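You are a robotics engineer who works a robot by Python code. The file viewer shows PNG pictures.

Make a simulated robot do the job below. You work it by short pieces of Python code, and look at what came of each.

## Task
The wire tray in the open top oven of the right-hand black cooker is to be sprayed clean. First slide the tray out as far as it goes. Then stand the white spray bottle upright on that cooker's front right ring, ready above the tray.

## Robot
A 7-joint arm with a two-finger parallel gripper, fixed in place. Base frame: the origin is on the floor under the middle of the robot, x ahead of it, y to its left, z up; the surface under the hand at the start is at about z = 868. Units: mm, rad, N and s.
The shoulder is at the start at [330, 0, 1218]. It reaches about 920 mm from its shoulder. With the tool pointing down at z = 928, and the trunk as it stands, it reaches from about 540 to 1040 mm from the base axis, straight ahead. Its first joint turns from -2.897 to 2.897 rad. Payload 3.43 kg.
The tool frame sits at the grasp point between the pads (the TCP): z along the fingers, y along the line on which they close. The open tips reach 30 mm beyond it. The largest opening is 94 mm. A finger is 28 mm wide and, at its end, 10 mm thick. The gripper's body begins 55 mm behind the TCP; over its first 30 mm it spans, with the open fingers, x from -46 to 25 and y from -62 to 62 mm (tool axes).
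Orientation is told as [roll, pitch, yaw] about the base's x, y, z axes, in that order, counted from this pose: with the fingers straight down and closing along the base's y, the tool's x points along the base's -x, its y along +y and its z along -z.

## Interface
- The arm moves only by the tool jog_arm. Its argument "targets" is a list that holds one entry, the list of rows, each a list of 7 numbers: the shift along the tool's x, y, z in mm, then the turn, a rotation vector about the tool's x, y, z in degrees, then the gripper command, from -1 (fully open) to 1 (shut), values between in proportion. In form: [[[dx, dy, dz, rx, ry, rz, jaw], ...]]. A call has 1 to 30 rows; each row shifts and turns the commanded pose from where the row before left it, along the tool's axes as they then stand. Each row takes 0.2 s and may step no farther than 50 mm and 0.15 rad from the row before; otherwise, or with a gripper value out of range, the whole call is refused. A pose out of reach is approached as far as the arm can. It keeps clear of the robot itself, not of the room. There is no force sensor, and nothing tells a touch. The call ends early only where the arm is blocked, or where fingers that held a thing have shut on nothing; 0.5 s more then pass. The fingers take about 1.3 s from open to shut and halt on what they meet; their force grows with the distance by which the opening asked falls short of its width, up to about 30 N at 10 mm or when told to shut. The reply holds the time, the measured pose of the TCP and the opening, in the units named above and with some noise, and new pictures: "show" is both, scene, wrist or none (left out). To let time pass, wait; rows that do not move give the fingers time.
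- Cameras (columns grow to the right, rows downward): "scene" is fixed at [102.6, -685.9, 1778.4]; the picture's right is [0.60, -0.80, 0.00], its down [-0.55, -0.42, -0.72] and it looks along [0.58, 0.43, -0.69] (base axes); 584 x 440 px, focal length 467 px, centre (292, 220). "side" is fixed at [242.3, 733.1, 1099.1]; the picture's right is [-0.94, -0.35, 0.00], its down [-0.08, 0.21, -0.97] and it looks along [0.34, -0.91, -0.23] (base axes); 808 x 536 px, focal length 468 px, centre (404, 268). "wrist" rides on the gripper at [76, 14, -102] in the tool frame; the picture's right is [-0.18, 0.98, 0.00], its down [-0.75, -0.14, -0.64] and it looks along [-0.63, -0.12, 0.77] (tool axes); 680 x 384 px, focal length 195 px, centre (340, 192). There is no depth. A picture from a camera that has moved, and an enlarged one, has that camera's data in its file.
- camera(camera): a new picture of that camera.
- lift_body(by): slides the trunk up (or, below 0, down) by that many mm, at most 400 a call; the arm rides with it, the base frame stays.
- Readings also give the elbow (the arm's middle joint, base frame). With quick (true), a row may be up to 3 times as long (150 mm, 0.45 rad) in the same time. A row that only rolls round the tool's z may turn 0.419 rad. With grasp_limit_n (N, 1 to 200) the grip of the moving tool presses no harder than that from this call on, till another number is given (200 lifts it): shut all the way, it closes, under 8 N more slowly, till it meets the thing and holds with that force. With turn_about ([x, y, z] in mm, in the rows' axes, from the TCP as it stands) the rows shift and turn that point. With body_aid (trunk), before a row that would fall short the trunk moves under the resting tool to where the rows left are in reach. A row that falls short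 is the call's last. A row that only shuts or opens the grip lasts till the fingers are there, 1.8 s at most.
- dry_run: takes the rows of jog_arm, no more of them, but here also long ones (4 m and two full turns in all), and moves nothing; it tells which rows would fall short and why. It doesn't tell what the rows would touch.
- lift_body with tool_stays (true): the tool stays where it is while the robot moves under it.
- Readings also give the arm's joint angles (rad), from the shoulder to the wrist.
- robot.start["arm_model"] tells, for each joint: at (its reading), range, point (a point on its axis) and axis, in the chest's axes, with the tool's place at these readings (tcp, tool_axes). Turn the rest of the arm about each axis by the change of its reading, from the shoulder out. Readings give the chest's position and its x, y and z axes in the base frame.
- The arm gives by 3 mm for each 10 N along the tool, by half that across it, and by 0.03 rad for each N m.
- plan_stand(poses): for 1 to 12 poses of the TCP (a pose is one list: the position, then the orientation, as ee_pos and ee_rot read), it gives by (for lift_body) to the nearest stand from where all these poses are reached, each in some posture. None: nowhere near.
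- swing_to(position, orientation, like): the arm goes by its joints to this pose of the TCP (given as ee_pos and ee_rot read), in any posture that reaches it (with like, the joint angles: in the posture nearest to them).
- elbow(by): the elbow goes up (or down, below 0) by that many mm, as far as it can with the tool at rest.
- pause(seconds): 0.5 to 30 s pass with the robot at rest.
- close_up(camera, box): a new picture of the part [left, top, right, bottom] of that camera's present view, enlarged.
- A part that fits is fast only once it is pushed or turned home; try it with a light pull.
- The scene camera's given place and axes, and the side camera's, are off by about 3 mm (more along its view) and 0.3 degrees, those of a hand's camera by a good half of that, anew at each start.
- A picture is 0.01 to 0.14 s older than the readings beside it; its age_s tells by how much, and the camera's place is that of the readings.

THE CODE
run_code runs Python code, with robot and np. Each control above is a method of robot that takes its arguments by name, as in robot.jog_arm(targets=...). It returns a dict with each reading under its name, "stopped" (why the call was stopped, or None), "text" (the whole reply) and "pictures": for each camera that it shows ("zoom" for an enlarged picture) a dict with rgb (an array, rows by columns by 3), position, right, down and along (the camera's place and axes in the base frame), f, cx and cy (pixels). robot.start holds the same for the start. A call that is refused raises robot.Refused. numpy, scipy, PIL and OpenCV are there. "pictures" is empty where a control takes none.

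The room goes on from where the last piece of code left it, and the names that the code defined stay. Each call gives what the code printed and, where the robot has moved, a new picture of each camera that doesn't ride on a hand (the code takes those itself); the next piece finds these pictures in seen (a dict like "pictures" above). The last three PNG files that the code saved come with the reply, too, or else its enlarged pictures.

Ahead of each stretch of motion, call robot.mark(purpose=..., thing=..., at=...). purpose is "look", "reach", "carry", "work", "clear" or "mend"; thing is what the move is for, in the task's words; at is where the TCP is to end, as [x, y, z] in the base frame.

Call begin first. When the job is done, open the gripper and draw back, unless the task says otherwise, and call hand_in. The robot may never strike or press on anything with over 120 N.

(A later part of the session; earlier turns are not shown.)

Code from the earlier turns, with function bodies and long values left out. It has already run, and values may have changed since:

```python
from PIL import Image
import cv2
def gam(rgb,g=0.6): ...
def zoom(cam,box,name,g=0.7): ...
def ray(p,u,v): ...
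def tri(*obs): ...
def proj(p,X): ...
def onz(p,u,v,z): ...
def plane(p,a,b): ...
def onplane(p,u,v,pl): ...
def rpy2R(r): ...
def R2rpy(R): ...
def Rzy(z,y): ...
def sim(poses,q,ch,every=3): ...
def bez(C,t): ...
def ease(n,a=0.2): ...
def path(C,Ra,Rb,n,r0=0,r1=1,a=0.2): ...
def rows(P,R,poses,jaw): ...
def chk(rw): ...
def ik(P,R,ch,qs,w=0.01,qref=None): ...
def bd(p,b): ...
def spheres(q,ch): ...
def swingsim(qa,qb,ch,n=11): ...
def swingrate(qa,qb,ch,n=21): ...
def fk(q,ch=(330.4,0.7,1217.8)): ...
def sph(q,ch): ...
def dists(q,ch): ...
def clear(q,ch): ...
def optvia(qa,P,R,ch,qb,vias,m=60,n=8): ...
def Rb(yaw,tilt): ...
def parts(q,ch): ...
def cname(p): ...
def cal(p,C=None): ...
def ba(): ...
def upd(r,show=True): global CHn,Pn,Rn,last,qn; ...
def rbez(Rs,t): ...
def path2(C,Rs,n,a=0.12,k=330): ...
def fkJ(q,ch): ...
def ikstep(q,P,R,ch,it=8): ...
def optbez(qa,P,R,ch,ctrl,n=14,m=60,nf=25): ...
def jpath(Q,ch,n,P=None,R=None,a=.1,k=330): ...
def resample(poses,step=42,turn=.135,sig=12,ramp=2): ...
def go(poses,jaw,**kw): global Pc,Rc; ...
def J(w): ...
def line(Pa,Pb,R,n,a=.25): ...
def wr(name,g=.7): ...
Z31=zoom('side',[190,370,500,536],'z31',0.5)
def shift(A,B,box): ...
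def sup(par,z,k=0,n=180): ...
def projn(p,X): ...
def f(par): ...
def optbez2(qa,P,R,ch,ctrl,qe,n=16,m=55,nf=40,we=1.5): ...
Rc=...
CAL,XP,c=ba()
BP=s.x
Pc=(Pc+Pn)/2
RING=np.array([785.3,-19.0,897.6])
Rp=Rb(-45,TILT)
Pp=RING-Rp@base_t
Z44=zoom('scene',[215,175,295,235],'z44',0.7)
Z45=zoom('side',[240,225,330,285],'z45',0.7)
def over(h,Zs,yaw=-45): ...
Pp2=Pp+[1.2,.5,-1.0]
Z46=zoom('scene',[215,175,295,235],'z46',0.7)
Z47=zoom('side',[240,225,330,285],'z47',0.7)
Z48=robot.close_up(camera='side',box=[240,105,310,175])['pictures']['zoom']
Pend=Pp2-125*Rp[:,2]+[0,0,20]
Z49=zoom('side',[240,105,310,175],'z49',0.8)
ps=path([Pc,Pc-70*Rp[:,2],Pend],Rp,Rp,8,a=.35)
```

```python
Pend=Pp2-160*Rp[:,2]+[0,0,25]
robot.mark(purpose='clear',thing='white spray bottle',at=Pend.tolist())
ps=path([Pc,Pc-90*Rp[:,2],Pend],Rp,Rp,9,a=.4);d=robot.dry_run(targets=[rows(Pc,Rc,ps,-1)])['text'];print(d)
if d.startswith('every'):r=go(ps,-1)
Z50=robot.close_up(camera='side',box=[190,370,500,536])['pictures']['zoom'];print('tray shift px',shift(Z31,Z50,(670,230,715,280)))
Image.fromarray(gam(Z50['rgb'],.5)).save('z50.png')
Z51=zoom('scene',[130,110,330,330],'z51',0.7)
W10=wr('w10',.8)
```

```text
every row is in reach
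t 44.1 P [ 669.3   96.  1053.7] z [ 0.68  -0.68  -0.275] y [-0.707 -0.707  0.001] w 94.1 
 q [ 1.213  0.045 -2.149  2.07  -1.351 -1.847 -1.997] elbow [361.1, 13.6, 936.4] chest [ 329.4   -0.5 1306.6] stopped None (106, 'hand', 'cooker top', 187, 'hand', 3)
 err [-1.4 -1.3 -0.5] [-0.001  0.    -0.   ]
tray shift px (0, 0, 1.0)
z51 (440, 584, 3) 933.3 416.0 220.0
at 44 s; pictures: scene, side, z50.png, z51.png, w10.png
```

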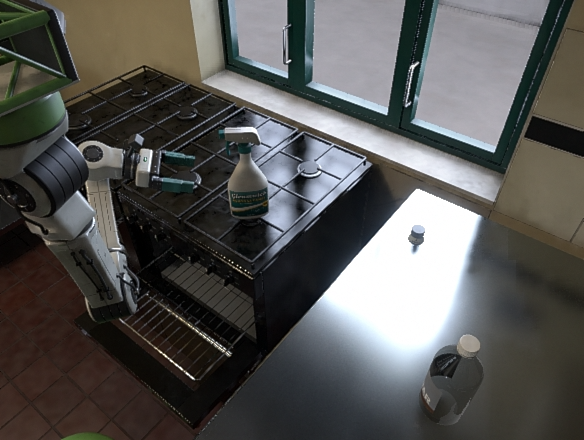

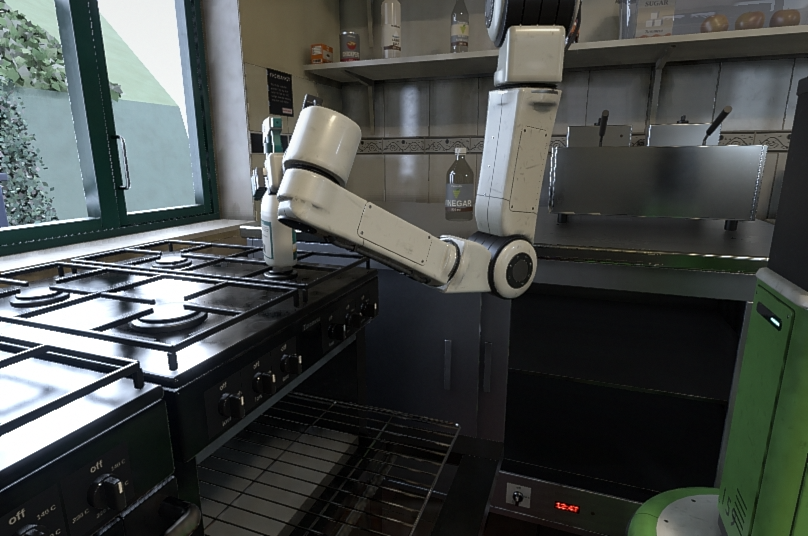

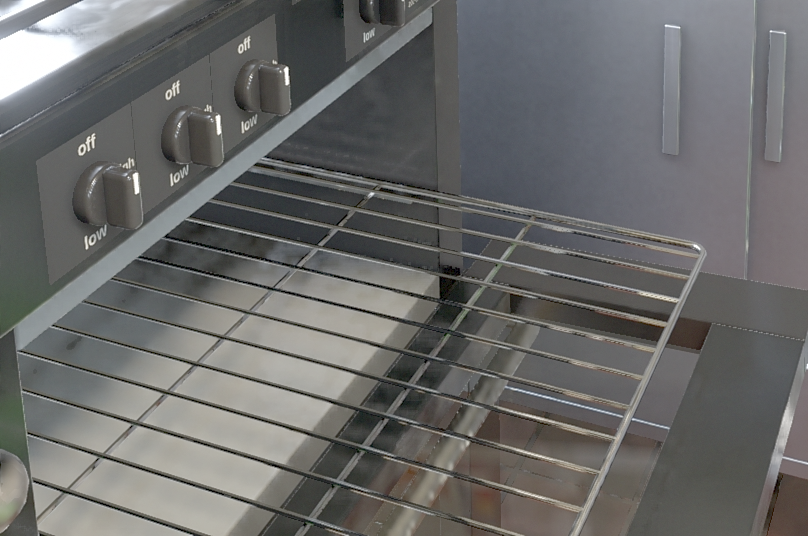

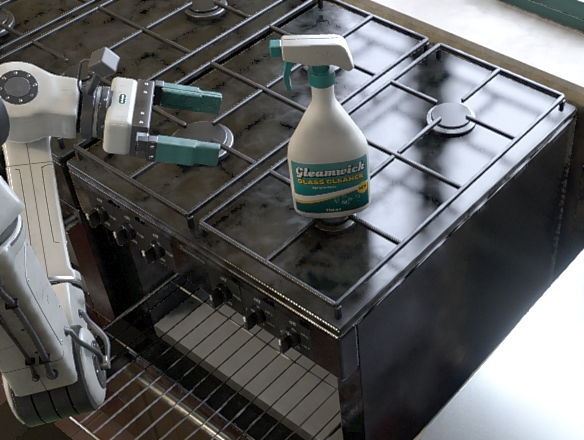

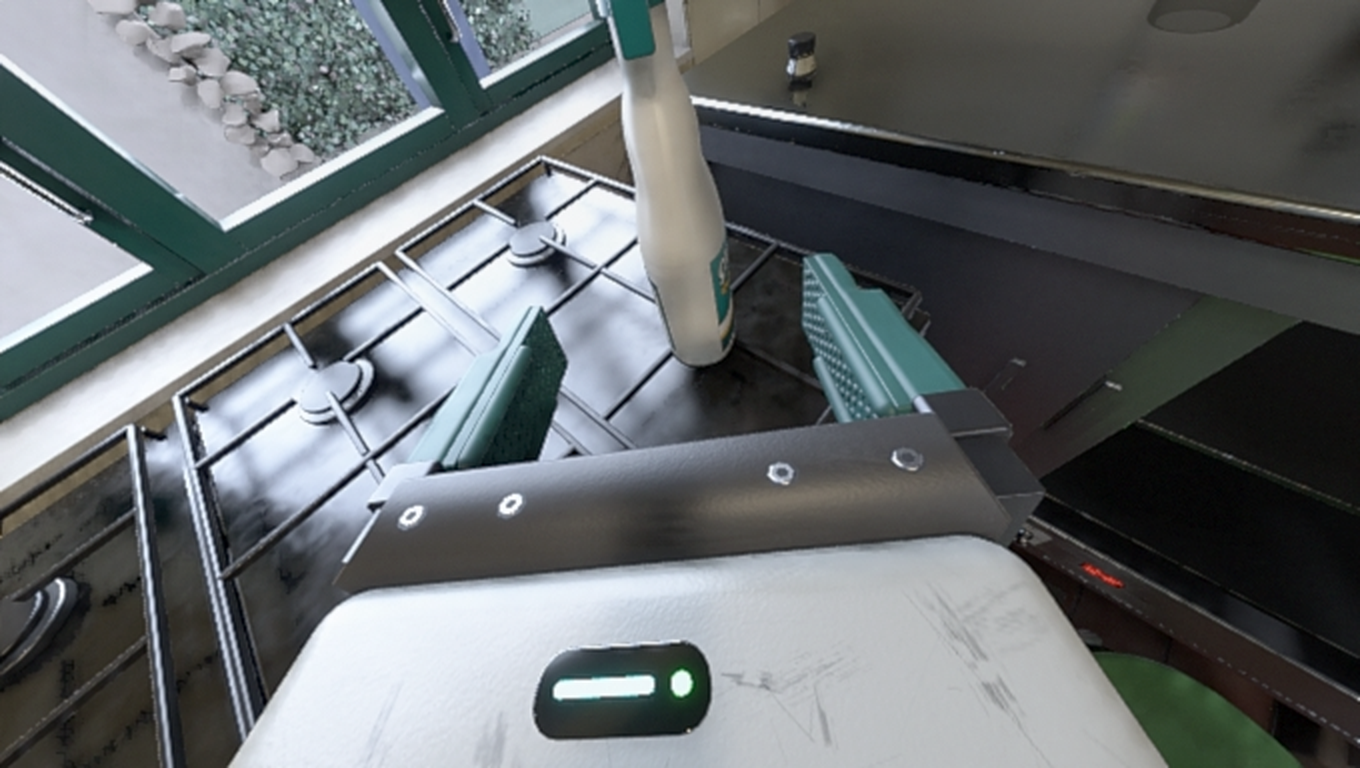

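```python
Z52=zoom('side',[240,105,310,175],'z52',0.8);print('head shift px',shift(Z49,Z52,(330,70,460,200)))
Z53=zoom('side',[195,280,395,440],'z53',0.6)
```

```text
z52 (536, 808, 3) 3581.4 1391.8 1248.1
head shift px (0, 0, 0.98)
z53 (536, 808, 3) 1566.9 769.2 -40.2
at 44 s; pictures: z52.png, z53.png
```

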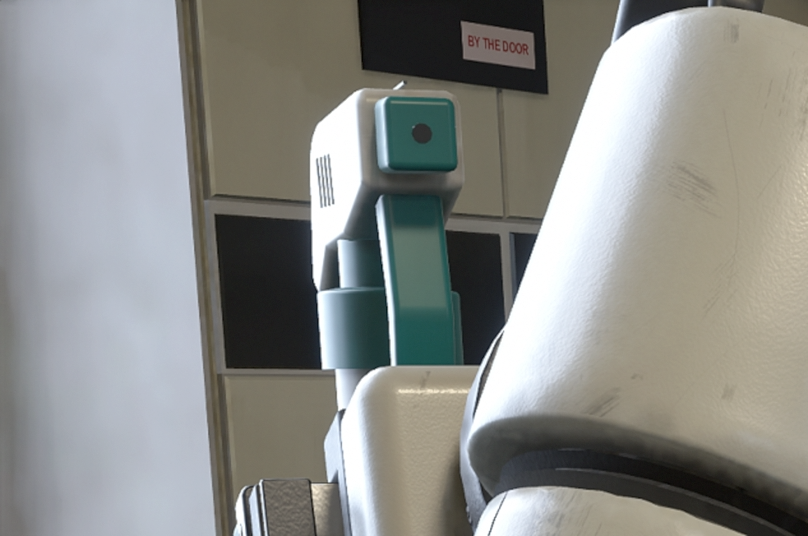

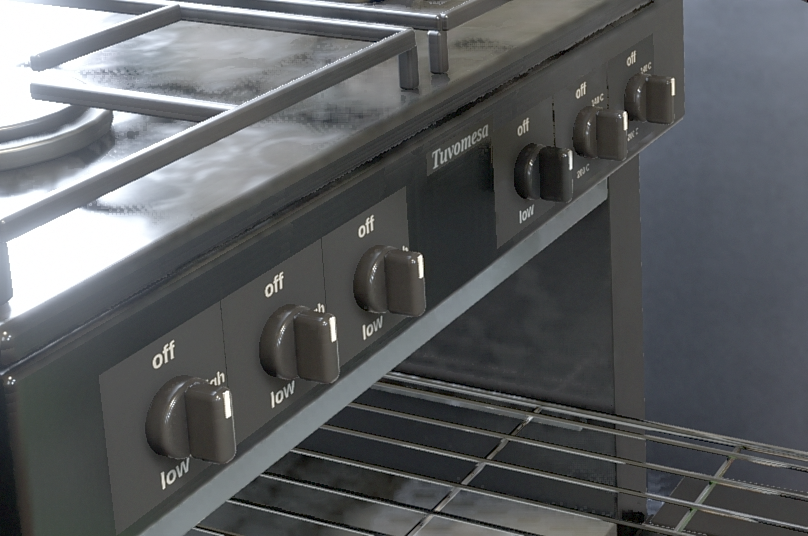

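Request:
hand_in()

```text
Handed in.
```

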